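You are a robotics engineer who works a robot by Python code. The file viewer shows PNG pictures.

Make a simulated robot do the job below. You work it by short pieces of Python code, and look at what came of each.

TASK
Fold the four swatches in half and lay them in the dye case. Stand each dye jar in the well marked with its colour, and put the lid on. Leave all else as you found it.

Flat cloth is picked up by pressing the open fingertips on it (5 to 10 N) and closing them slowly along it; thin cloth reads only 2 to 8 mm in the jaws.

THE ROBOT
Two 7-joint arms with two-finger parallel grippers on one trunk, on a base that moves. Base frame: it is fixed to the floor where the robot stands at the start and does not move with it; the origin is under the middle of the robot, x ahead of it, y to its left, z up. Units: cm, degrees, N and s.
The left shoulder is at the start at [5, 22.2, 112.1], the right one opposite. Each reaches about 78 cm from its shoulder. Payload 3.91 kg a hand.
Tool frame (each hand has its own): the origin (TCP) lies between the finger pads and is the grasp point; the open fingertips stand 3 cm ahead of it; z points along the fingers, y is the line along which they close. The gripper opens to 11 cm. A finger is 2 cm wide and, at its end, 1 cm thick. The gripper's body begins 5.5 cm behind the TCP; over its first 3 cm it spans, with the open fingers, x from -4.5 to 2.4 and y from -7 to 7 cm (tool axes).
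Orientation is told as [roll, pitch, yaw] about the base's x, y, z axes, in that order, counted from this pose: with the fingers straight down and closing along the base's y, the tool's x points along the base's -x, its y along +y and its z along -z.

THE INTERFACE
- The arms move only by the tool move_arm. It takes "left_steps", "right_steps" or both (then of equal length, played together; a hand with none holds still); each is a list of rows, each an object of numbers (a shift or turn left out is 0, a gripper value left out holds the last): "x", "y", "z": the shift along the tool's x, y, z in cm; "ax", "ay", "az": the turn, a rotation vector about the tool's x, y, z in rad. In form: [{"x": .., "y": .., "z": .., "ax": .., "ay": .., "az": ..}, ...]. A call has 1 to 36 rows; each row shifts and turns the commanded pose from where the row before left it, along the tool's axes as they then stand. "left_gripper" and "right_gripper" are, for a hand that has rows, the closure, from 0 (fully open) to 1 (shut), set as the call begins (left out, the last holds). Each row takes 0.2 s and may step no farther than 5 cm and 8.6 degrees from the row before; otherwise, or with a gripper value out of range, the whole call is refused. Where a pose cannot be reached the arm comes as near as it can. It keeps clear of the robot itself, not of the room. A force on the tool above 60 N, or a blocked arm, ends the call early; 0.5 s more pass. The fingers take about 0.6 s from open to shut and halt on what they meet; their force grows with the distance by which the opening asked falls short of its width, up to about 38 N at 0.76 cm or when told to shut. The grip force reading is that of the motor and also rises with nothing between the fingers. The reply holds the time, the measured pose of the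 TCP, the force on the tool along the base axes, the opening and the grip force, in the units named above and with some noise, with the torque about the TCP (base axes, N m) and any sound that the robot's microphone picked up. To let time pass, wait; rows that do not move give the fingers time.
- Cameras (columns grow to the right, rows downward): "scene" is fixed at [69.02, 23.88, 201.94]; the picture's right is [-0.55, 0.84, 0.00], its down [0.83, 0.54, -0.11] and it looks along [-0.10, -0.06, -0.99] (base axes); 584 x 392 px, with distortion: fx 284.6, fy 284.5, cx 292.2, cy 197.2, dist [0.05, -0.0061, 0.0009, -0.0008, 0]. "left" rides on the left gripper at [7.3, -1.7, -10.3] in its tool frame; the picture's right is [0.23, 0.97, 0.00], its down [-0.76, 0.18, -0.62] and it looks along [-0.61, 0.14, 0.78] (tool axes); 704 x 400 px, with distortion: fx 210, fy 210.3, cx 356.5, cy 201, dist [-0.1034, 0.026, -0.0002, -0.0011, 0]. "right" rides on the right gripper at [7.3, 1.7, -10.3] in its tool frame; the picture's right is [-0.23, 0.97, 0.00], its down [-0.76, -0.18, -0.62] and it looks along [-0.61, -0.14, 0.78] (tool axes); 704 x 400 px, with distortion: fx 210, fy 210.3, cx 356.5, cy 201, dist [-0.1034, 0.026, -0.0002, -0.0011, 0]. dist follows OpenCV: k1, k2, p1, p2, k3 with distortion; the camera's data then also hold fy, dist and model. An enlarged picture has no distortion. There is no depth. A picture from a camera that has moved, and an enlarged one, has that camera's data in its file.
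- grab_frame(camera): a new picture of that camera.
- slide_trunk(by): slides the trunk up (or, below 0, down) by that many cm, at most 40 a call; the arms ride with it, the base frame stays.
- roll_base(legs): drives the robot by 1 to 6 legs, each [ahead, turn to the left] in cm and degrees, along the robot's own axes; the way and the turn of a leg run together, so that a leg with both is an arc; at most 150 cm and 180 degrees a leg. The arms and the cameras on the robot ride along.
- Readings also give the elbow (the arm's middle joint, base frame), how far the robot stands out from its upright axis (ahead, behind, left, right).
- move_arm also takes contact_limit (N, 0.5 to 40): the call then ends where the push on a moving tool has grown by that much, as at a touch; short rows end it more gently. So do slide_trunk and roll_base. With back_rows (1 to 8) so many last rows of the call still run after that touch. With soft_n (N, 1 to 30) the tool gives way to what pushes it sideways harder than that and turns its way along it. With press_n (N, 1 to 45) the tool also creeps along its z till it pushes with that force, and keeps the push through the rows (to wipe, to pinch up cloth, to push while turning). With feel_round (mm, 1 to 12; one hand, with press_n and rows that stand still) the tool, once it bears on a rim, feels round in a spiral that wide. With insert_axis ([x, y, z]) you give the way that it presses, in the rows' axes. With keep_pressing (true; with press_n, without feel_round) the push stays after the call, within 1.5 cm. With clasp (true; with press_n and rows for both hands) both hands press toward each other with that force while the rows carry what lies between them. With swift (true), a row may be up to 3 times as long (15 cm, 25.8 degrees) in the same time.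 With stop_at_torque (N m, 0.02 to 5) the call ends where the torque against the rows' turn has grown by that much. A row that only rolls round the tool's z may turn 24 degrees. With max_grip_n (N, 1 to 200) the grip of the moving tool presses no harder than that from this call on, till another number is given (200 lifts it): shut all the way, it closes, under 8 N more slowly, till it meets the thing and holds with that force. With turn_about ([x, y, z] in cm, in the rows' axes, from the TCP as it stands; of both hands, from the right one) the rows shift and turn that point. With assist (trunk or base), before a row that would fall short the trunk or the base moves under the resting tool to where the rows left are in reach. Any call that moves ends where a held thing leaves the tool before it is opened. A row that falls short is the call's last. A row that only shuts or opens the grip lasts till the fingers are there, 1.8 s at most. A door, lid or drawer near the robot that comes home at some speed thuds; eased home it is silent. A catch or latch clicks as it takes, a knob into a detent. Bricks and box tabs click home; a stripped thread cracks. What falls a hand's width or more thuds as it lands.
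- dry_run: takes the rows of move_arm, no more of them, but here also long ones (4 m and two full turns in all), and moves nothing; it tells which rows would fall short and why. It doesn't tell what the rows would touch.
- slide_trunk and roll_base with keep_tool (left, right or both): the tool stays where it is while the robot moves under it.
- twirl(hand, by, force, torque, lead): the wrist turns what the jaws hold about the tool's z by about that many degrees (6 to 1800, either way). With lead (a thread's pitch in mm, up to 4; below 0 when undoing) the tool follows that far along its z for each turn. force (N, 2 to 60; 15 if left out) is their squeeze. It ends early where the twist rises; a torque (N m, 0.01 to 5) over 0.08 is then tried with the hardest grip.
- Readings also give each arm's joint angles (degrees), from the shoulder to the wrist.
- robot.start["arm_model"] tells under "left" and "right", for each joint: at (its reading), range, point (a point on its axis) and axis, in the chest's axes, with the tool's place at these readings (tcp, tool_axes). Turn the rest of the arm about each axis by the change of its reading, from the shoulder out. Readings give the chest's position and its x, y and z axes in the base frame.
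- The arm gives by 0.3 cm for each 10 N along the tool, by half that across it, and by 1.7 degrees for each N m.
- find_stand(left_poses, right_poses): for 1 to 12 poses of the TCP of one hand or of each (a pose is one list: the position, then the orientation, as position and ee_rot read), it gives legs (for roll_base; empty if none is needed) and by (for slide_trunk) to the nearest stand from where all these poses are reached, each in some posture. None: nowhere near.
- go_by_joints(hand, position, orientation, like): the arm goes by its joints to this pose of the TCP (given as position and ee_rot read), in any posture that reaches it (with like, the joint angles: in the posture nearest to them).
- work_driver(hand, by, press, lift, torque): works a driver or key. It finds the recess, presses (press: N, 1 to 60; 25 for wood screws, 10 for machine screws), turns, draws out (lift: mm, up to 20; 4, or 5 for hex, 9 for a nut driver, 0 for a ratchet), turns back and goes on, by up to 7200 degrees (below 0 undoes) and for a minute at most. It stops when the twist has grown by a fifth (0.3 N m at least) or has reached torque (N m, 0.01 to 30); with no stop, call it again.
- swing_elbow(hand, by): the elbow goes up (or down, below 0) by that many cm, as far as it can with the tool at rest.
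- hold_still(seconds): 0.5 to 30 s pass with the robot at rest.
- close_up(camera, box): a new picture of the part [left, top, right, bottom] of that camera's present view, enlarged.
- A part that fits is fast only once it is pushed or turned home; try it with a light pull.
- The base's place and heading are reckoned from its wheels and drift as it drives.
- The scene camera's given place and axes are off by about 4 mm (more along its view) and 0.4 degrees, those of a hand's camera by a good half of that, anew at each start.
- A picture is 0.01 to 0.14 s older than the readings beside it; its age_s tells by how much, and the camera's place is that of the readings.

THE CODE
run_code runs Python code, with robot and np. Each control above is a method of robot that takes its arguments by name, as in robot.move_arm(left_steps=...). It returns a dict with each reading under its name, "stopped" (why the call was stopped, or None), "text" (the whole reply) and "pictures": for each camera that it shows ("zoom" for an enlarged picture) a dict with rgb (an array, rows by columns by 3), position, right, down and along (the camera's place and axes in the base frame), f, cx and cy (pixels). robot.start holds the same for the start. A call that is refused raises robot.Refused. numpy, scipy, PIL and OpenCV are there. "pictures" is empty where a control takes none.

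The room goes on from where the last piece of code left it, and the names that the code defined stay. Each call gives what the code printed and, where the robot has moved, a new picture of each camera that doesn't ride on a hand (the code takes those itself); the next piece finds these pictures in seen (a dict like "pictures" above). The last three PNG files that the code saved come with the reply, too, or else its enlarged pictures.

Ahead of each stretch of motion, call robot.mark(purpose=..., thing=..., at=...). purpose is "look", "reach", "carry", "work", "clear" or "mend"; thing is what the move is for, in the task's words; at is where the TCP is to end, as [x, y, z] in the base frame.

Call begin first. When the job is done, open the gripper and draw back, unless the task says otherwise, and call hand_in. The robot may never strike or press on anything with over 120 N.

Request:
begin()

```text
The code runs in /workdir/runs/start0.
time_s: 0.0
left_position: [38.62, 11.68, 96.0]
left_ee_rot: [0.0, 0.0, 0.0]
left_force: [0.0, 0.0, 0.0]
left_ft_torque: [0.0, 0.0, 0.0]
left_grip_width: 11.01
left_gripper_force: 0.1
left_joint angles: [85.9, 37.6, -79.6, 113.8, -89.8, 98.5, -104.1]
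left_elbow: [29.7, 38.8, 110.7]
right_position: [37.95, -27.06, 100.64]
right_ee_rot: [0.2, -0.2, -0.1]
right_force: [0.0, 0.0, 0.0]
right_ft_torque: [0.0, 0.0, 0.0]
right_grip_width: 11.01
right_gripper_force: 0.1
right_joint angles: [-24.2, 139.0, 19.7, 116.8, 127.1, -61.4, 36.6]
right_elbow: [16.1, -41.3, 132.2]
trunk travel left (down, up): [-36.3, 11.9]
robot x, y, heading: [0.51, -0.15, 0.1]
stands out: [43.0, 29.0, 45.0, 48.0]
chest position: [-0.0, -0.0, 112.12]
chest axes: [[1.0, 0.0, 0.0], [0.0, 1.0, 0.0], [0.0, 0.0, 1.0]]
at 0 s; pictures: scene
```

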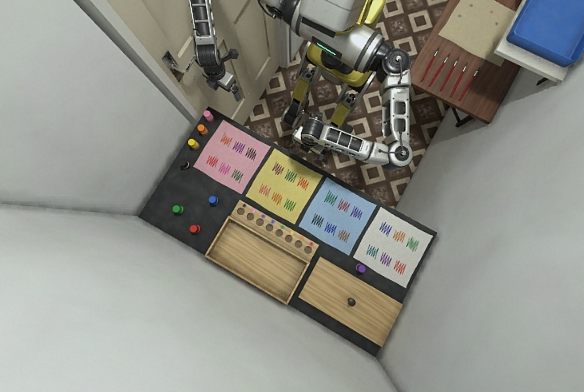

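```python
from PIL import Image
import cv2, json
print(robot.start.keys())
for k,v in robot.start.items():
    if k not in ('pictures','text'): print(k, v)
print(robot.start['pictures']['scene'].keys())
for k,v in robot.start['pictures']['scene'].items():
    if k!='rgb': print(k,v)
z=robot.close_up(camera='scene', box=[125,90,450,370])
p=z['pictures']['zoom']; print(p['rgb'].shape, {k:v for k,v in p.items() if k!='rgb'})
Image.fromarray(p['rgb']).save('z0.png')
l=robot.grab_frame(camera='left'); r=robot.grab_frame(camera='right')
Image.fromarray(l['pictures']['left']['rgb']).save('l0.png')
Image.fromarray(r['pictures']['right']['rgb']).save('r0.png')
```

```text
dict_keys(['stopped', 'text', 'time_s', 'left_position', 'left_ee_rot', 'left_force', 'left_ft_torque', 'left_grip_width', 'left_gripper_force', 'left_joint angles', 'left_elbow', 'right_position', 'right_ee_rot', 'right_force', 'right_ft_torque', 'right_grip_width', 'right_gripper_force', 'right_joint angles', 'right_elbow', 'trunk travel left (down, up)', 'robot x, y, heading', 'stands out', 'chest position', 'chest axes', 'pictures', 'arm_model'])
stopped None
time_s 0.0
left_position [38.62, 11.68, 96.0]
left_ee_rot [0.0, 0.0, 0.0]
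left_force [0.0, 0.0, 0.0]
left_ft_torque [0.0, 0.0, 0.0]
left_grip_width 11.01
left_gripper_force 0.1
left_joint angles [85.9, 37.6, -79.6, 113.8, -89.8, 98.5, -104.1]
left_elbow [29.7, 38.8, 110.7]
right_position [37.95, -27.06, 100.64]
right_ee_rot [0.2, -0.2, -0.1]
right_force [0.0, 0.0, 0.0]
right_ft_torque [0.0, 0.0, 0.0]
right_grip_width 11.01
right_gripper_force 0.1
right_joint angles [-24.2, 139.0, 19.7, 116.8, 127.1, -61.4, 36.6]
right_elbow [16.1, -41.3, 132.2]
trunk travel left (down, up) [-36.3, 11.9]
robot x, y, heading [0.51, -0.15, 0.1]
stands out [43.0, 29.0, 45.0, 48.0]
chest position [-0.0, -0.0, 112.12]
chest axes [[1.0, 0.0, 0.0], [0.0, 1.0, 0.0], [0.0, 0.0, 1.0]]
arm_model {'left': {'at': [85.94, 37.58, -79.62, 113.75, -89.76, 98.54, -104.09], 'range': [[-66.0, 170.0], [-23.0, 147.0], [-147.0, 147.0], [2.0, 144.0], [-164.0, 164.0], [-115.0, 115.0], [-172.0, 172.0]], 'point': [[5.0, 15.78, 0.0], [5.0, 22.22, 0.0], [12.06, 27.67, -0.5], [29.75, 38.81, -1.39], [33.91, 30.46, -0.02], [38.63, 11.68, 2.88], [38.63, 11.68, -2.62]], 'axis': [[0.0, -1.0, 0.0], [0.0708, 0.0, 0.9975], [-0.7905, -0.6099, 0.0561], [0.04, -0.1428, -0.9889], [-0.241, 0.9591, -0.1482], [0.9699, 0.2437, -0.0002], [0.0002, -0.0002, 1.0]], 'slides': [False, False, False, False, False, False, False], 'tcp': [38.62, 11.68, -16.12], 'tool_axes': [[-1.0, -0.0003, 0.0002], [-0.0003, 1.0, 0.0002], [-0.0002, 0.0002, -1.0]]}, 'right': {'at': [-24.15, 138.97, 19.71, 116.85, 127.14, -61.4, 36.57], 'range': [[-66.0, 170.0], [-23.0, 147.0], [-147.0, 147.0], [2.0, 144.0], [-164.0, 164.0], [-115.0, 115.0], [-172.0, 172.0]], 'point': [[5.0, -15.78, 0.0], [5.0, -22.22, 0.0], [7.76, -28.08, 6.15], [16.09, -41.25, 20.12], [24.02, -37.37, 16.81], [37.88, -27.12, 7.52], [37.9, -27.1, 2.02]], 'axis': [[0.0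, -1.0, 0.0], [-0.9125, 0.0, 0.4092], [0.3087, -0.6565, 0.6883], [-0.0549, 0.7101, 0.7019], [0.7078, 0.5235, -0.4743], [0.5946, -0.8041, -0.0002], [0.0039, 0.0031, -1.0]], 'slides': [False, False, False, False, False, False, False], 'tcp': [37.95, -27.06, -11.48], 'tool_axes': [[-1.0, 0.0016, -0.0039], [0.0016, 1.0, 0.0032], [0.0039, 0.0031, -1.0]]}}
dict_keys(['position', 'right', 'down', 'along', 'f', 'cx', 'cy', 'fy', 'dist', 'model', 'age_s', 'rgb'])
position [ 69.02  23.88 201.94]
right [-0.5471  0.8371  0.    ]
down [ 0.8316  0.5435 -0.114 ]
along [-0.0954 -0.0624 -0.9935]
f 284.6
cx 292.2
cy 197.2
fy 284.5
dist [ 0.05   -0.0061  0.0009 -0.0008  0.    ]
model radial
age_s 0.108
(391, 584, 3) {'position': array([ 69.02,  23.88, 201.94]), 'right': array([-0.5471,  0.8371,  0.    ]), 'down': array([ 0.8316,  0.5435, -0.114 ]), 'along': array([-0.0954, -0.0624, -0.9935]), 'f': 403.3, 'cx': 298.0, 'cy': 151.0, 'age_s': 0.108}
at 0 s; pictures: z0.png, l0.png, r0.png
```

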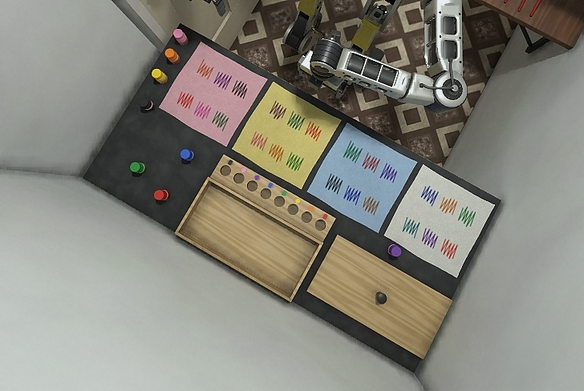

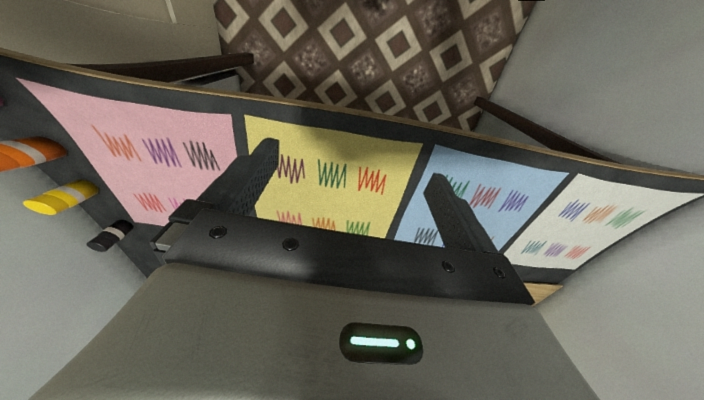

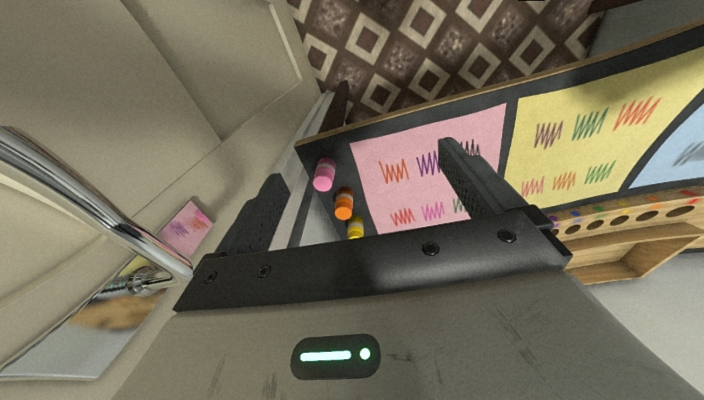

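```python
def zoom(cam, box, name, scale=1):
    z=robot.close_up(camera=cam, box=box)
    p=z['pictures']['zoom']
    im=Image.fromarray(p['rgb'])
    if scale!=1: im=im.resize((int(im.width*scale),int(im.height*scale)),Image.LANCZOS)
    im.save(name)
    return p
Z1=zoom('scene',[195,190,330,310],'z1.png',2)
Z2=zoom('scene',[130,100,260,245],'z2.png',2)
Z3=zoom('scene',[290,240,420,365],'z3.png',2)
for p in (Z1,Z2,Z3): print(p['rgb'].shape,p['f'],p['cx'],p['cy'])
```

```text
(391, 584, 3) 935.6 388.6 23.7
(391, 584, 3) 771.3 551.4 262.1
(391, 584, 3) 908.3 93.5 -135.2
at 0 s; pictures: z1.png, z2.png, z3.png
```

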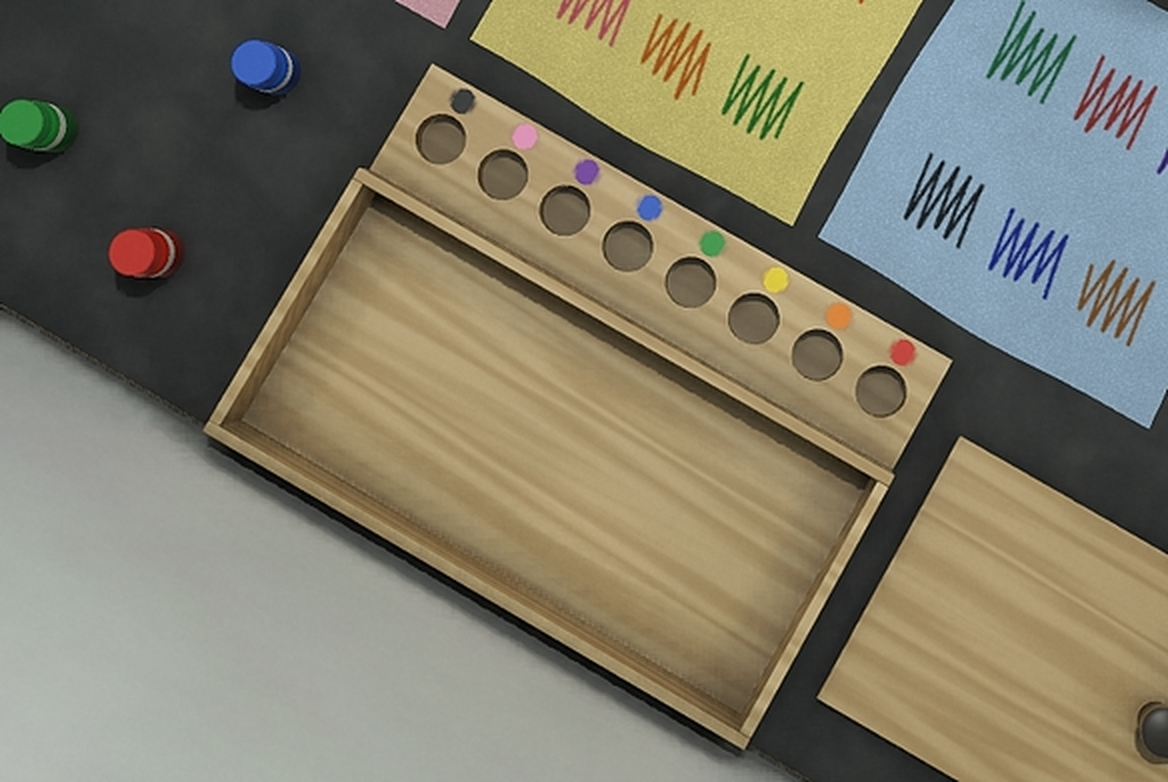

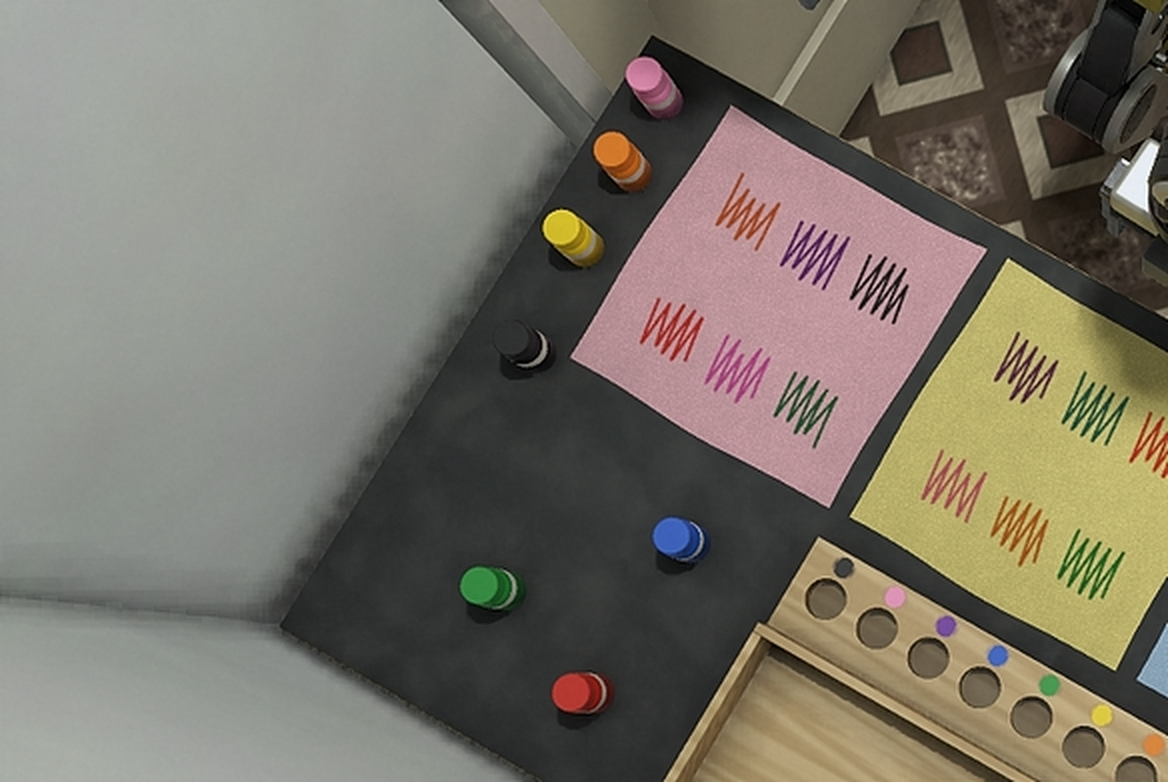

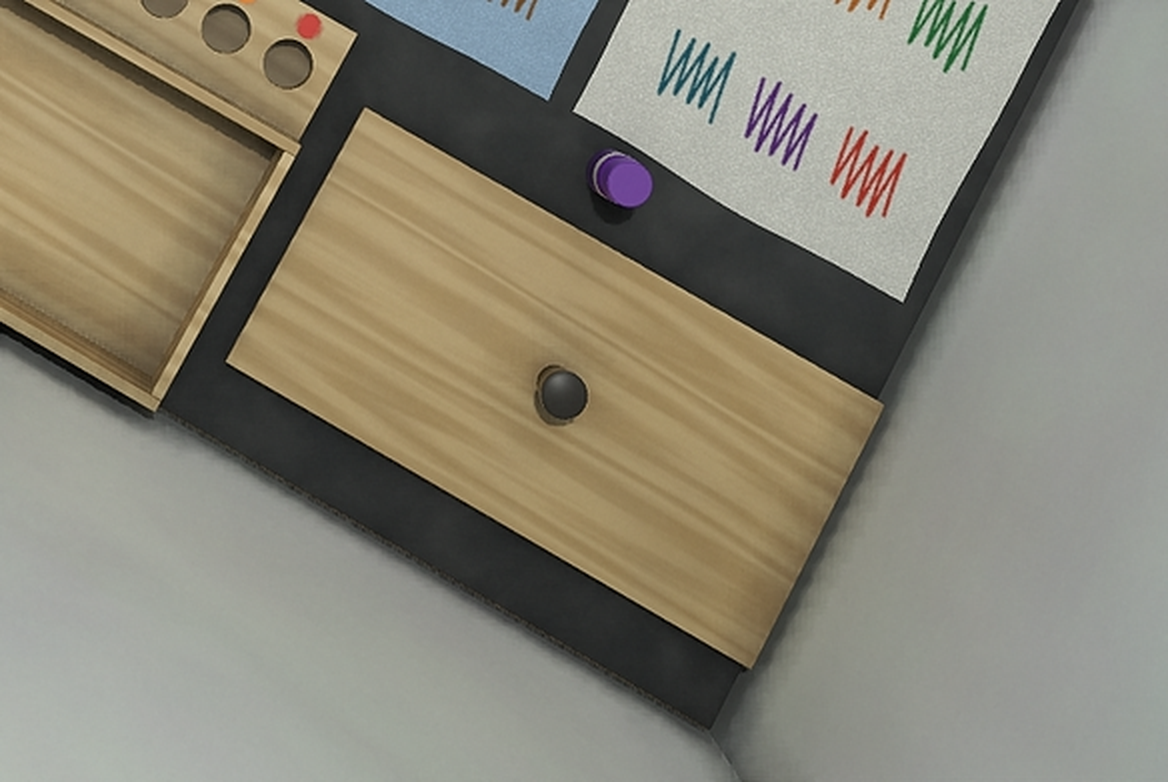

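```python
def ray(p,u,v):
    if 'dist' in p and p.get('dist') is not None and np.any(p['dist']):
        K=np.array([[p['f'],0,p['cx']],[0,p.get('fy',p['f']),p['cy']],[0,0,1.]])
        xy=cv2.undistortPointsIter(np.array([[[u,v]]],float),K,np.array(p['dist'],float),None,None,(cv2.TERM_CRITERIA_COUNT|cv2.TERM_CRITERIA_EPS,100,1e-9))[0,0]
    else:
        xy=((u-p['cx'])/p['f'],(v-p['cy'])/p.get('fy',p['f']))
    d=np.array(p['along'])+xy[0]*np.array(p['right'])+xy[1]*np.array(p['down'])
    return np.array(p['position'],float), d/np.linalg.norm(d)
def onz(p,u,v,z):
    o,d=ray(p,u,v); return o+d*(z-o[2])/d[2]
def proj(p,P):
    P=np.atleast_2d(np.array(P,float))-np.array(p['position'])
    c=np.stack([P@np.array(p['right']),P@np.array(p['down']),P@np.array(p['along'])],1)
    K=np.array([[p['f'],0,p['cx']],[0,p.get('fy',p['f']),p['cy']],[0,0,1.]])
    dist=np.array(p['dist'],float) if 'dist' in p else np.zeros(5)
    uv,_=cv2.projectPoints(c,np.zeros(3),np.zeros(3),K,dist)
    return uv[:,0,:]
def tri(*obs):
    A=np.zeros((3,3));b=np.zeros(3);R=[]
    for p,u,v in obs:
        o,d=ray(p,u,v); M=np.eye(3)-np.outer(d,d); A+=M;b+=M@o;R.append((o,M))
    X=np.linalg.solve(A,b)
    return X,[round(float(np.linalg.norm(M@(X-o))),2) for o,M in R]
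np.set_printoptions(precision=2,suppress=True,linewidth=150)
R1=zoom('right',[280,80,530,260],'r1.png',2)
L1=zoom('left',[220,90,600,290],'l1.png',2)
Z4=zoom('scene',[235,140,440,300],'z4.png',2)
for p in (R1,L1,Z4): print(p['rgb'].shape,{k:v for k,v in p.items() if k!='rgb'})
```

```text
(397, 704, 3) {'position': array([ 30.63, -25.32, 110.98]), 'right': array([0.23, 0.97, 0.  ]), 'down': array([ 0.76, -0.18,  0.63]), 'along': array([ 0.61, -0.14, -0.78]), 'f': 424.5, 'cx': 239.8, 'cy': 268.1, 'age_s': 0.122}
(397, 704, 3) {'position': array([ 31.41,  10.06, 106.35]), 'right': array([-0.23,  0.97,  0.  ]), 'down': array([0.76, 0.18, 0.62]), 'along': array([ 0.61,  0.14, -0.78]), 'f': 353.2, 'cx': 245.0, 'cy': 218.7, 'age_s': 0.106}
(391, 584, 3) {'position': array([ 69.02,  23.88, 201.94]), 'right': array([-0.55,  0.84,  0.  ]), 'down': array([ 0.83,  0.54, -0.11]), 'along': array([-0.1 , -0.06, -0.99]), 'f': 700.3, 'cx': 182.4, 'cy': 140.4, 'age_s': 0.108}
at 0 s; pictures: r1.png, l1.png, z4.png
```

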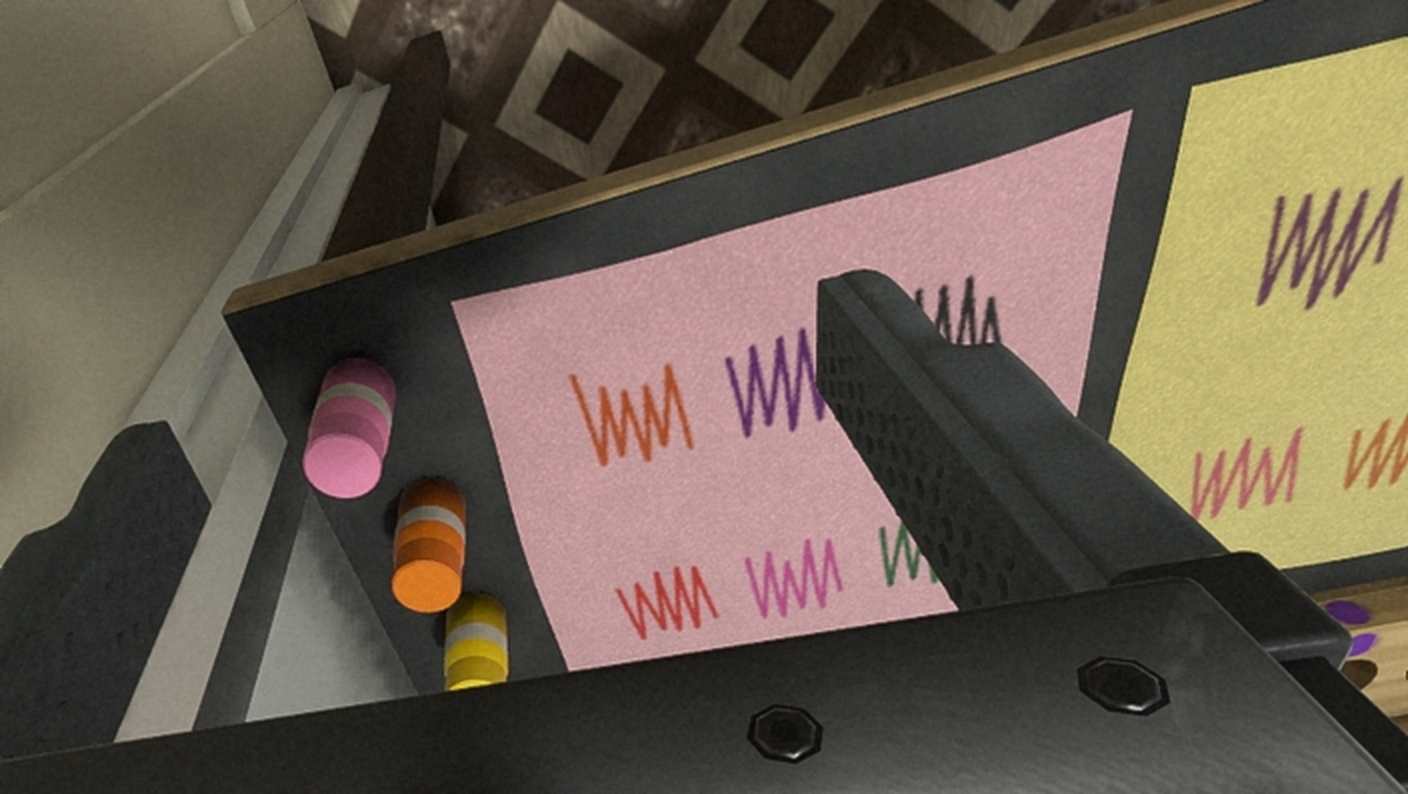

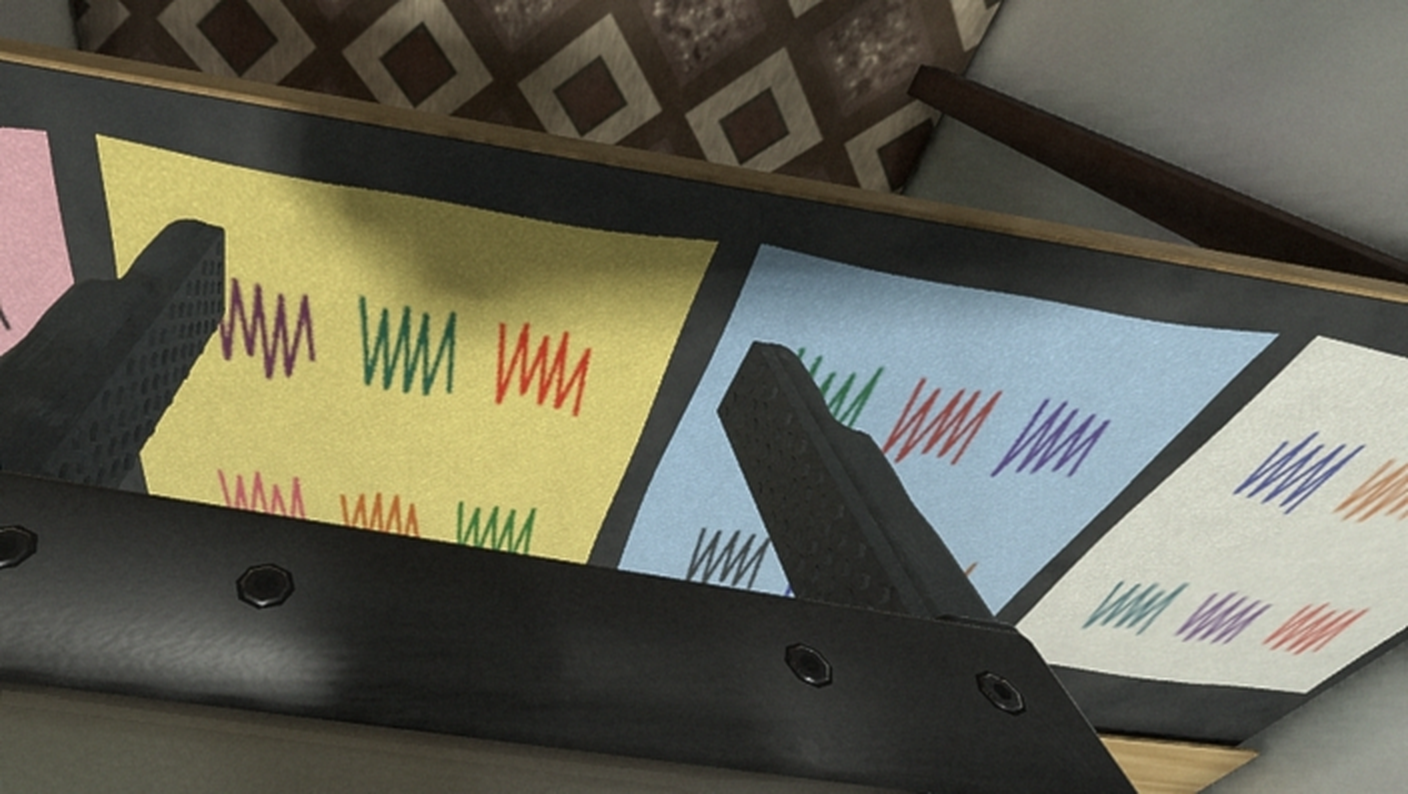

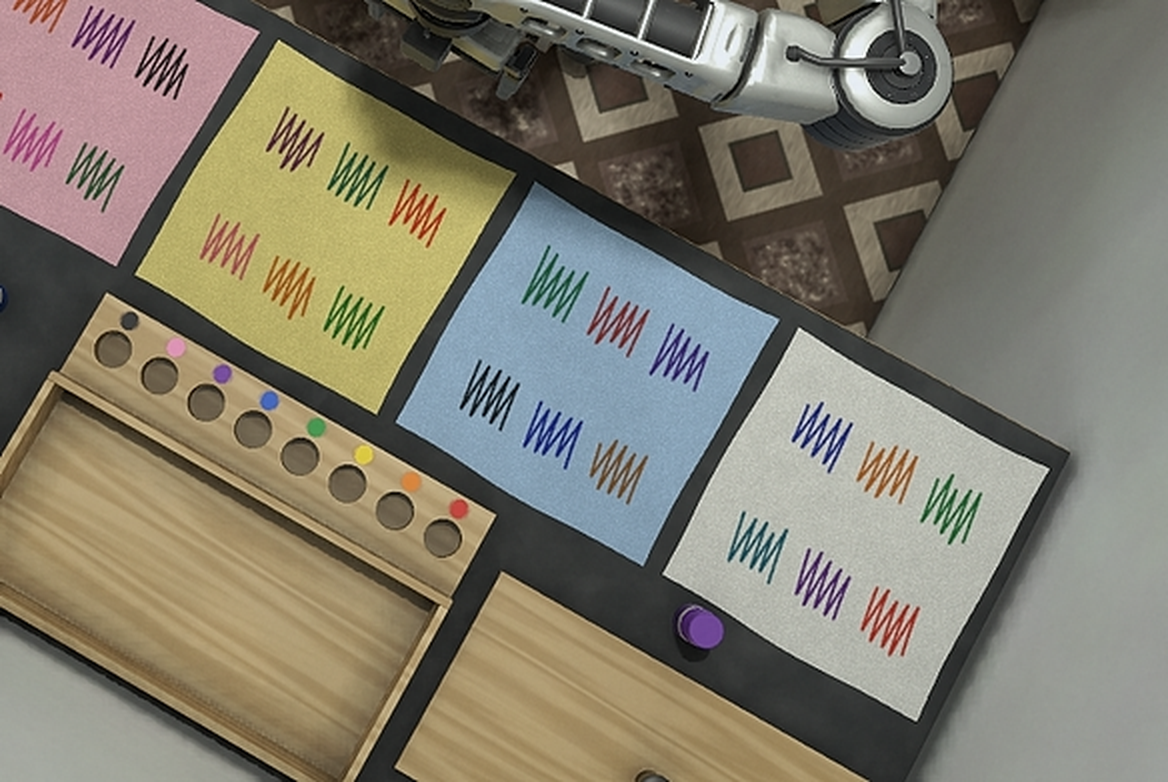

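```python
def h(p,U,V,s=2): return (p,(U+0.5)/s-0.5,(V+0.5)/s-0.5)
print('pink near right',tri(h(R1,452,301),h(Z2,731,105)))
print('pink near left',tri(h(R1,1133,110),h(Z2,987,250),h(L1,47,130)))
print('pink near left RL',tri(h(R1,1133,110),h(L1,47,130)))
print('yel near right',tri(h(R1,1192,86),h(Z4,276,40),h(L1,96,135)))
print('yel near right RL',tri(h(R1,1192,86),h(L1,96,135)))
print('yel near left',tri(h(Z4,516,175),h(L1,718,241)))
print('blue near right',tri(h(Z4,535,182),h(L1,762,244)))
print('blue near left',tri(h(Z4,780,320),h(L1,1280,333)))
print('white near right',tri(h(Z4,798,328),h(L1,1318,336)))
print('white far left',tri(h(Z4,918,720),h(L1,1306,692)))
print('table corner',tri(h(R1,224,314),h(Z2,652,36)))
print('pink jar top',tri(h(R1,343,468),h(Z2,644,74)))
print('orange jar top',tri(h(R1,426,586),h(Z2,612,149)))
print('lid corner',tri(h(L1,1258,755),h(Z3,883,405)))
```

```text
pink near right (array([ 44.46, -29.62,  77.16]), [0.05, 0.05])
pink near left (array([42.88, -4.46, 78.01]), [0.23, 0.38, 0.34])
pink near left RL (array([42.57, -4.48, 78.38]), [0.1, 0.1])
yel near right (array([42.63, -2.7 , 78.02]), [0.33, 0.46, 0.29])
yel near right RL (array([42.27, -2.68, 78.42]), [0.05, 0.05])
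yel near left (array([41.33, 22.31, 77.08]), [0.2, 0.2])
blue near right (array([40.97, 24.1 , 77.32]), [0.22, 0.22])
blue near left (array([39.49, 49.  , 77.84]), [0.36, 0.36])
white near right (array([39.22, 50.7 , 77.93]), [0.39, 0.39])
white far left (array([62.68, 76.72, 78.22]), [0.28, 0.28])
table corner (array([ 42.99, -39.18,  76.52]), [0.22, 0.22])
pink jar top (array([ 47.4 , -34.42,  83.51]), [0.25, 0.25])
orange jar top (array([ 53.91, -32.88,  83.7 ]), [0.25, 0.25])
lid corner (array([69.27, 78.53, 79.3 ]), [0.29, 0.29])
at 0 s; pictures: none, as the robot has not moved
```

```python
def scene_tiles(boxes=None):
    T=[]
    if boxes is None:
        boxes=[[x,y,x+110,y+74] for x in range(120,440,100) for y in range(90,360,66)]
    for b in boxes:
        T.append(robot.close_up(camera='scene',box=b)['pictures']['zoom'])
    return T
def ortho(pics,z,xr,yr,s=10,grid=5,name=None):
    # image: up = +x, left = +y
    xs=np.arange(xr[1],xr[0],-1/s); ys=np.arange(yr[1],yr[0],-1/s)
    X,Y=np.meshgrid(xs,ys,indexing='ij')
    P=np.stack([X.ravel(),Y.ravel(),np.full(X.size,z)],1)
    out=np.zeros((len(xs),len(ys),3),np.uint8); best=np.full(X.shape,-1e9)
    for p in pics:
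        Q=P-np.array(p['position']); c=np.stack([Q@p['right'],Q@p['down'],Q@p['along']],1)
        x=c[:,0]/c[:,2]; y=c[:,1]/c[:,2]
        ok=c[:,2]>0
        if 'dist' in p:
            k1,k2,p1,p2,k3=p['dist']; r2=x*x+y*y; f=1+k1*r2+k2*r2*r2+k3*r2**3
            ok&=r2<6
            x,y=x*f+2*p1*x*y+p2*(r2+2*x*x), y*f+p1*(r2+2*y*y)+2*p2*x*y
        u=(x*p['f']+p['cx']).reshape(X.shape).astype(np.float32); v=(y*p.get('fy',p['f'])+p['cy']).reshape(X.shape).astype(np.float32)
        H,W=p['rgb'].shape[:2]
        m=np.minimum(np.minimum(u,W-1-u),np.minimum(v,H-1-v)); m[~ok.reshape(X.shape)]=-1
        im=cv2.remap(np.ascontiguousarray(p['rgb']),u,v,cv2.INTER_CUBIC)
        sel=(m>0)&(m>best); out[sel]=im[sel]; best[sel]=m[sel]
    raw=out.copy()
    if grid:
        ov=out.copy()
        for x in np.arange(np.ceil(xr[0]/grid)*grid,xr[1],grid):
            r=int(round((xr[1]-x)*s)); cv2.line(ov,(0,r),(out.shape[1],r),(0,255,255),1)
        for y in np.arange(np.ceil(yr[0]/grid)*grid,yr[1],grid):
            c=int(round((yr[1]-y)*s)); cv2.line(ov,(c,0),(c,out.shape[0]),(0,255,255),1)
        out=cv2.addWeighted(ov,0.3,out,0.7,0)
        for x in np.arange(np.ceil(xr[0]/grid)*grid,xr[1],grid):
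            r=int(round((xr[1]-x)*s)); cv2.putText(out,'%g'%x,(2,r-2),0,0.4,(255,255,0),1)
        for y in np.arange(np.ceil(yr[0]/grid)*grid,yr[1],grid):
            c=int(round((yr[1]-y)*s)); cv2.putText(out,'%g'%y,(c+2,12),0,0.4,(255,255,0),1)
    if name: Image.fromarray(out).save(name)
    return raw
T0=scene_tiles()
O0=ortho(T0,77.8,(30,105),(-45,85),s=11,name='o0.png')
```

```text
Traceback (most recent call last):
  File "code5", line 42, in <module>
    T0=scene_tiles()
  File "code5", line 7, in scene_tiles
    T.append(robot.close_up(camera='scene',box=b)['pictures']['zoom'])
             ~~~~~~~~~~~~~~^^^^^^^^^^^^^^^^^^^^^^
Refused: 428 is not a number from 0 to 392
at 0 s; pictures: 012_zoom.png, 013_zoom.png, 014_zoom.png
```

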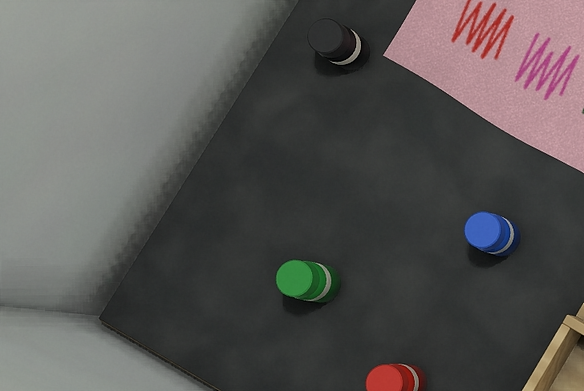

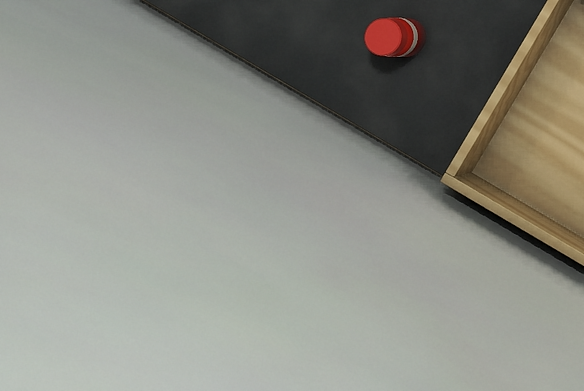

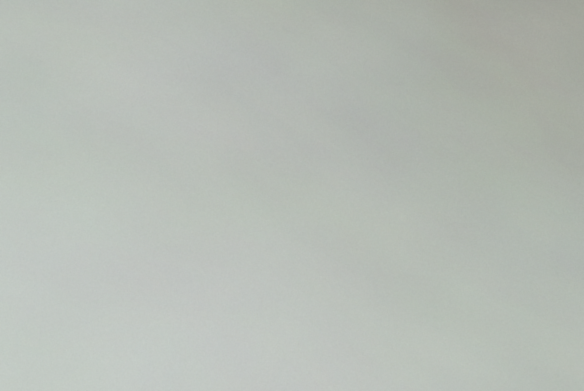

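```python
BOX=[[x,y,x+110,y+74] for x in range(120,440,100) for y in (90,150,210,270,318)]
T0=scene_tiles(BOX)
O0=ortho(T0,77.8,(30,105),(-45,85),s=11,name='o0.png')
```

```text
at 0 s; pictures: o0.png
```

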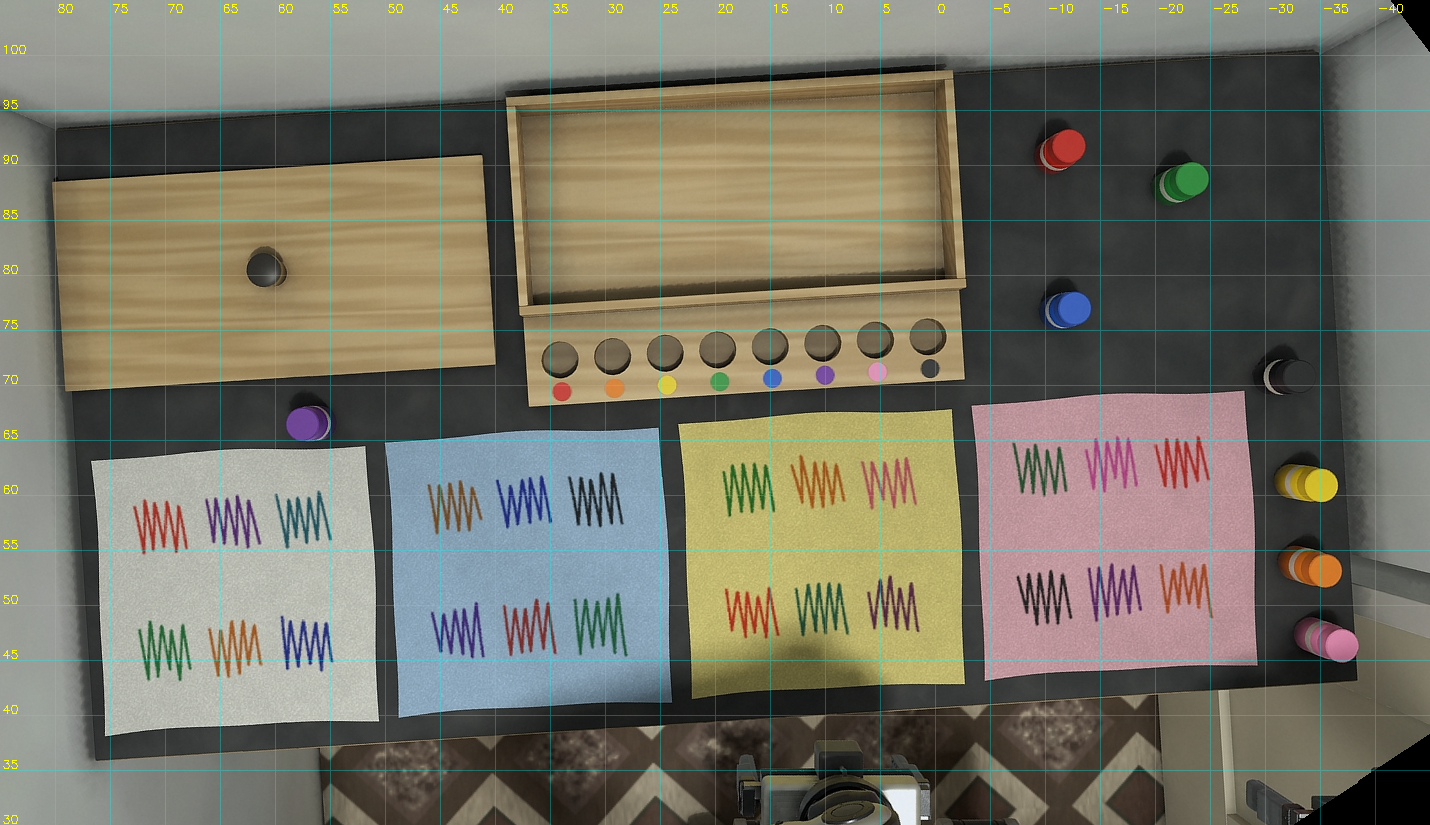

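```python
Z5=zoom('scene',[220,0,450,170],'z5.png',2)
Z6=zoom('scene',[60,0,300,160],'z6.png',2)
Z7=zoom('scene',[350,0,584,250],'z7.png',2)
```

```text
at 0 s; pictures: z5.png, z6.png, z7.png
```

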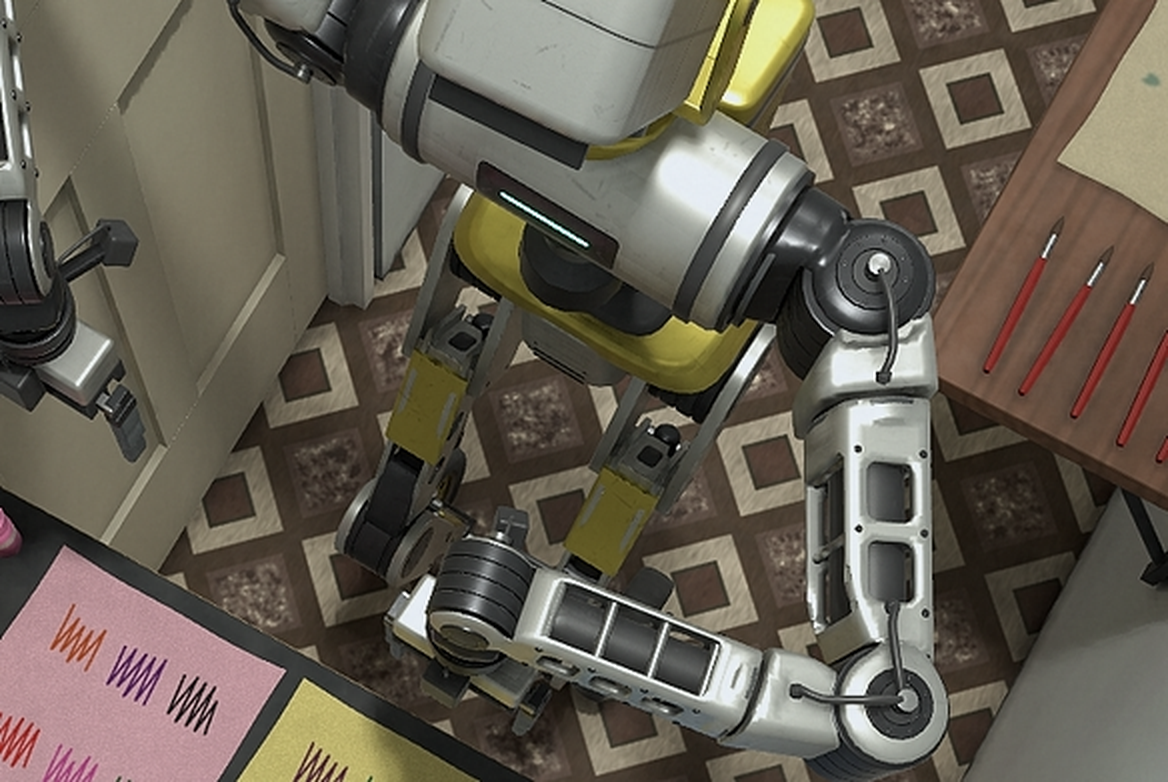

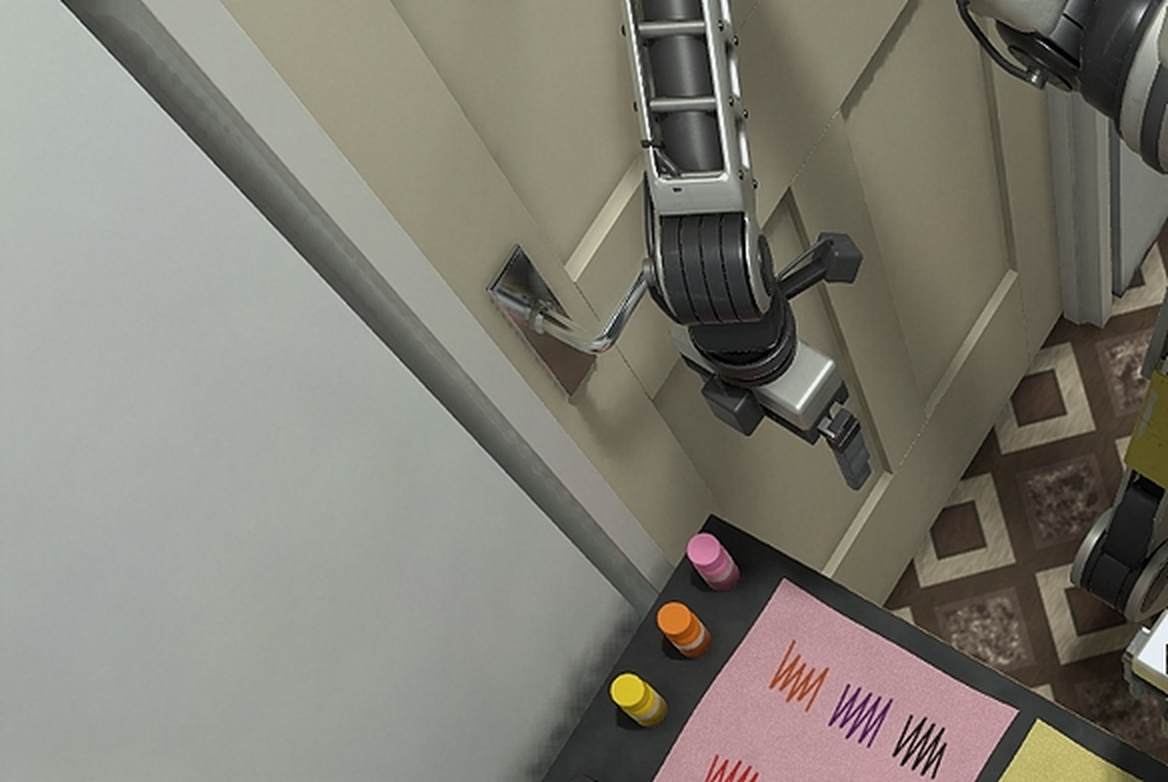

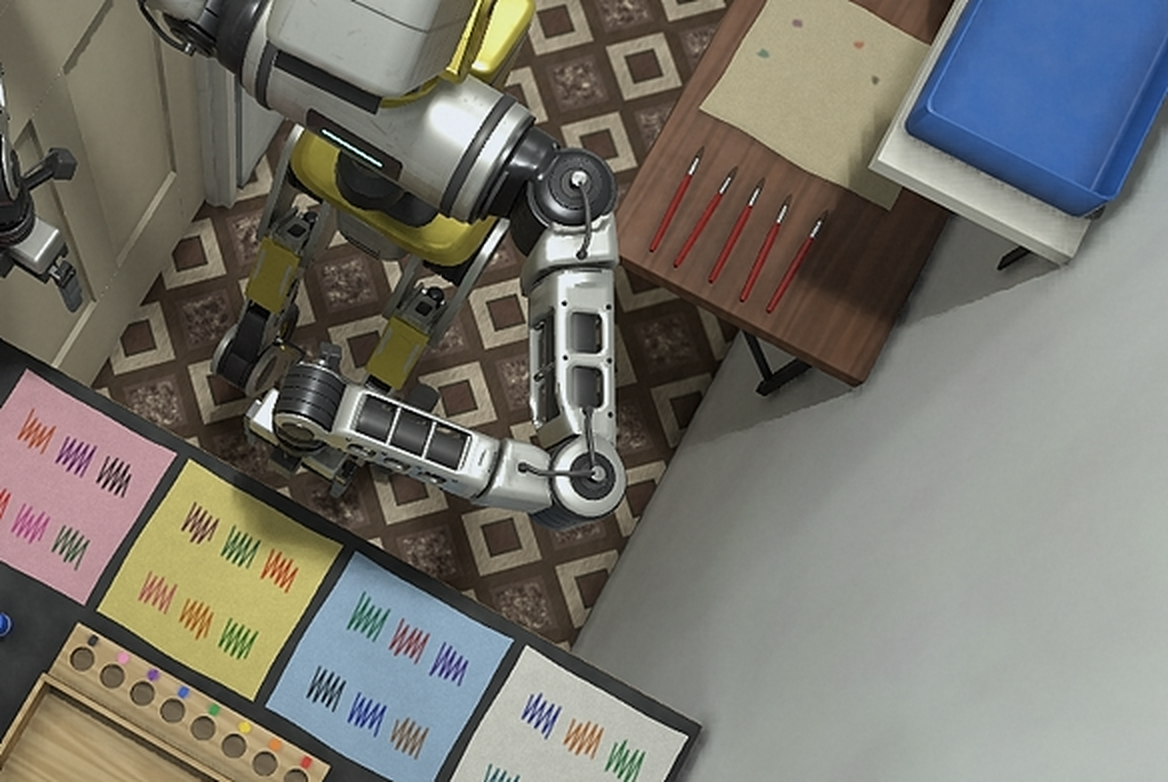

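```python
def hz(p,U,V,z,s=2): return onz(*h(p,U,V,s),z)
def ony(p,U,V,y,s=2):
    o,d=ray(*h(p,U,V,s)); return o+d*(y-o[1])/d[1]
print('door floor',hz(Z6,1060,315,0),hz(Z6,890,605,0))
print('left wall floor',hz(Z7,577,645,0),hz(Z7,735,340,0))
print('side table corner', hz(Z7,622,262,75),hz(Z7,860,383,75))
print('chest light',ony(Z5,545,220,0))
print('chest bottom front',ony(Z5,550,252,0))
print('waist',ony(Z5,555,305,0))
print('pelvis yellow front',ony(Z5,575,335,0))
print('pelvis grey front',ony(Z5,565,375,0))
# symmetric pairs
def sym(p,a,b):
    o,d1=ray(*h(p,*a)); o,d2=ray(*h(p,*b))
    from scipy.optimize import least_squares
    f=lambda t:(o+t[0]*d1)-(o+t[1]*d2)*np.array([1,-1,1])
    r=least_squares(f,[130,130]); return o+r.x[0]*d1,o+r.x[1]*d2
print('thigh top',sym(Z5,(462,340),(648,455)))
print('thigh yellow end',sym(Z5,(412,452),(592,565)))
print('pelvis corners',sym(Z5,(462,262),(700,388)))
for y in (-9,-10,-11,-12): print('knee',ony(Z5,365,555,y))
R0=r['pictures']['right']
print('handle elbow',tri(h(Z6,600,348),(R0,190,273)), 'handle base', tri(h(Z6,520,305),(R0,108,285)))
R2=zoom('right',[0,100,300,400],'r2.png',2)
```

```text
door floor [-27.67 -51.2    0.  ] [ 24.02 -47.13   0.  ]
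left wall floor [14.66 76.73  0.  ] [-66.5   71.07   0.  ]
side table corner [-17.49  33.64  75.  ] [-20.42  71.96  75.  ]
chest light [ 11.36   0.   110.32]
chest bottom front [  9.15   0.   103.54]
waist [ 5.51 -0.   91.06]
pelvis yellow front [-1.88  0.   75.36]
pelvis grey front [-1.98  0.   67.37]
thigh top (array([ -0.46, -11.86,  65.1 ]), array([-0.41, 11.86, 65.08]))
thigh yellow end (array([  8.2 , -12.41,  53.01]), array([ 8.27, 12.41, 52.98]))
pelvis corners (array([ -1.85, -13.48,  76.06]), array([-3.14, 13.52, 76.8 ]))
knee [23.23 -9.   58.09]
knee [ 21.83 -10.    53.72]
knee [ 20.44 -11.    49.34]
knee [ 19.05 -12.    44.97]
handle elbow (array([ 41.78, -41.15, 102.  ]), [0.55, 0.55]) handle base (array([ 41.7 , -48.43, 102.31]), [1.22, 1.22])
at 0 s; pictures: r2.png
```

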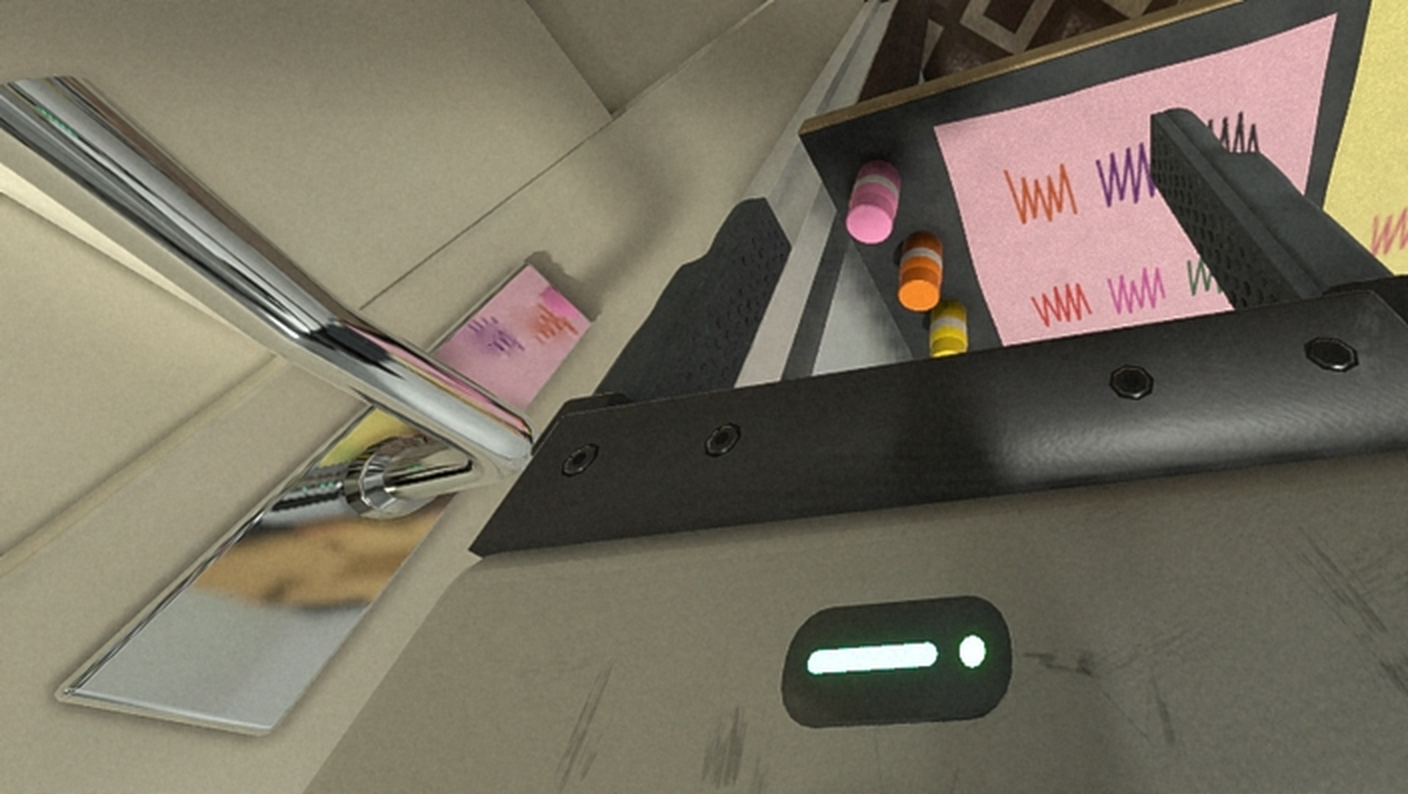

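```python
from scipy.spatial.transform import Rotation as Rot
AM=robot.start['arm_model']
print('casing',hz(Z6,1062,318,0),hz(Z6,1105,325,0),hz(Z6,1113,295,0),hz(Z6,1168,235,0))
R0T=np.diag([-1.,1,-1])
def rpy2R(rpy): return Rot.from_euler('xyz',rpy,degrees=True).as_matrix()@R0T
def R2rpy(R): return Rot.from_matrix(R@R0T).as_euler('xyz',degrees=True)
print(rpy2R(robot.start['right_ee_rot']).T, AM['right']['tool_axes'])
def rod(a,t):
    K=np.array([[0,-a[2],a[1]],[a[2],0,-a[0]],[-a[1],a[0],0]]); return np.eye(3)+np.sin(t)*K+(1-np.cos(t))*K@K
MD={}
for s in AM:
    m=AM[s]; ax=np.array(m['axis']); ax/=np.linalg.norm(ax,axis=1)[:,None]
    MD[s]=dict(at=np.array(m['at']),rg=np.array(m['range']),pt=np.array(m['point']),ax=ax,tcp=np.array(m['tcp']),R=Rot.from_matrix(np.array(m['tool_axes']).T).as_matrix())
def fk(s,q):
    m=MD[s]; R=np.eye(3); t=np.zeros(3); P=[];A=[]
    for i in range(7):
        P.append(R@m['pt'][i]+t); A.append(R@m['ax'][i])
        Ri=rod(m['ax'][i],np.radians(q[i]-m['at'][i])); ti=m['pt'][i]-Ri@m['pt'][i]
        t=R@ti+t; R=R@Ri
    return R@m['tcp']+t,R@m['R'],np.array(P),np.array(A)
def ik(s,p,R,q0,it=60,qpref=None,kn=0.0):
    q=np.array(q0,float); m=MD[s]
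    for k in range(it):
        x,Rx,P,A=fk(s,q)
        e=np.r_[p-x,20*Rot.from_matrix(R@Rx.T).as_rotvec()]
        if np.linalg.norm(e)<0.01: break
        J=np.vstack([np.cross(A,x-P).T,20*A.T])
        w=np.ones(7)
        for rep in range(3):
            Jw=J*w
            dq=w*(Jw.T@np.linalg.solve(Jw@Jw.T+1.0*np.eye(6),e*min(1,6/np.linalg.norm(e))))
            qn=q+np.degrees(dq); bad=((qn<m['rg'][:,0]+2)&(dq<0))|((qn>m['rg'][:,1]-2)&(dq>0))
            if not bad.any(): break
            w[bad]=0
        q=np.clip(qn,m['rg'][:,0]+1,m['rg'][:,1]-1)
    return q,np.linalg.norm(e)
for s in ('left','right'):
    x,R,P,A=fk(s,np.zeros(7)); print(s,x); print(P); print(A); print(R)
d=robot.dry_run(left_steps=[{'x':-10,'y':0,'z':0}])
print(d)
```

```text
casing [-27.43 -50.68   0.  ] [-30.05 -44.62   0.  ] [-34.75 -46.25   0.  ] [-47.48 -44.57   0.  ]
[[-1.  0. -0.]
 [ 0.  1.  0.]
 [ 0.  0. -1.]] [[-1.0, 0.0016, -0.0039], [0.0016, 1.0, 0.0032], [0.0039, 0.0031, -1.0]]
left [  5.    22.22 -77.56]
[[  5.    15.78   0.  ]
 [  5.    22.22   0.  ]
 [  5.    22.22  -8.93]
 [  7.01  22.23 -29.76]
 [  5.01  22.22 -38.98]
 [  5.01  22.22 -58.56]
 [  5.01  22.22 -64.06]]
[[ 0. -1.  0.]
 [ 1.  0.  0.]
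 [-0. -0.  1.]
 [ 0. -1. -0.]
 [-0.  0.  1.]
 [ 0. -1.  0.]
 [ 0.  0.  1.]]
[[-1. -0. -0.]
 [-0.  1. -0.]
 [ 0. -0. -1.]]
right [  4.99 -22.21 -77.56]
[[  5.   -15.78   0.  ]
 [  5.   -22.22   0.  ]
 [  5.   -22.22  -8.93]
 [  7.   -22.22 -29.76]
 [  5.   -22.22 -38.98]
 [  5.   -22.22 -58.56]
 [  5.   -22.21 -64.06]]
[[ 0. -1.  0.]
 [-1.  0.  0.]
 [-0.  0. -1.]
 [-0. -1. -0.]
 [-0.  0. -1.]
 [-0. -1. -0.]
 [-0.  0. -1.]]
[[-1.  0. -0.]
 [ 0.  1.  0.]
 [ 0.  0. -1.]]
{'stopped': None, 'text': 'every row is in reach', 'every row is in reach': '', 'pictures': {}}
at 0 s; pictures: scene
```

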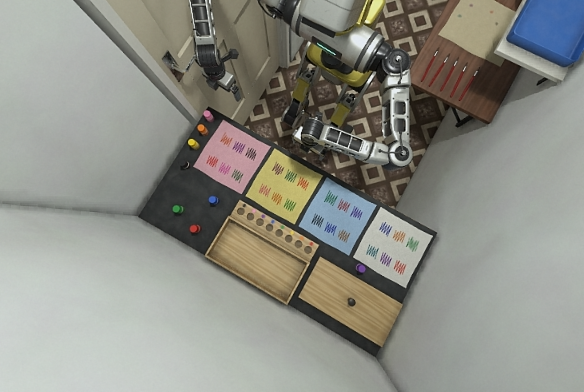

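```python
Z8=zoom('scene',[285,15,400,140],'z8.png',2)
Z9=zoom('scene',[225,195,322,260],'z9.png',2)
Z10=zoom('scene',[155,180,252,245],'z10.png',2)
```

```text
at 0 s; pictures: z8.png, z9.png, z10.png
```

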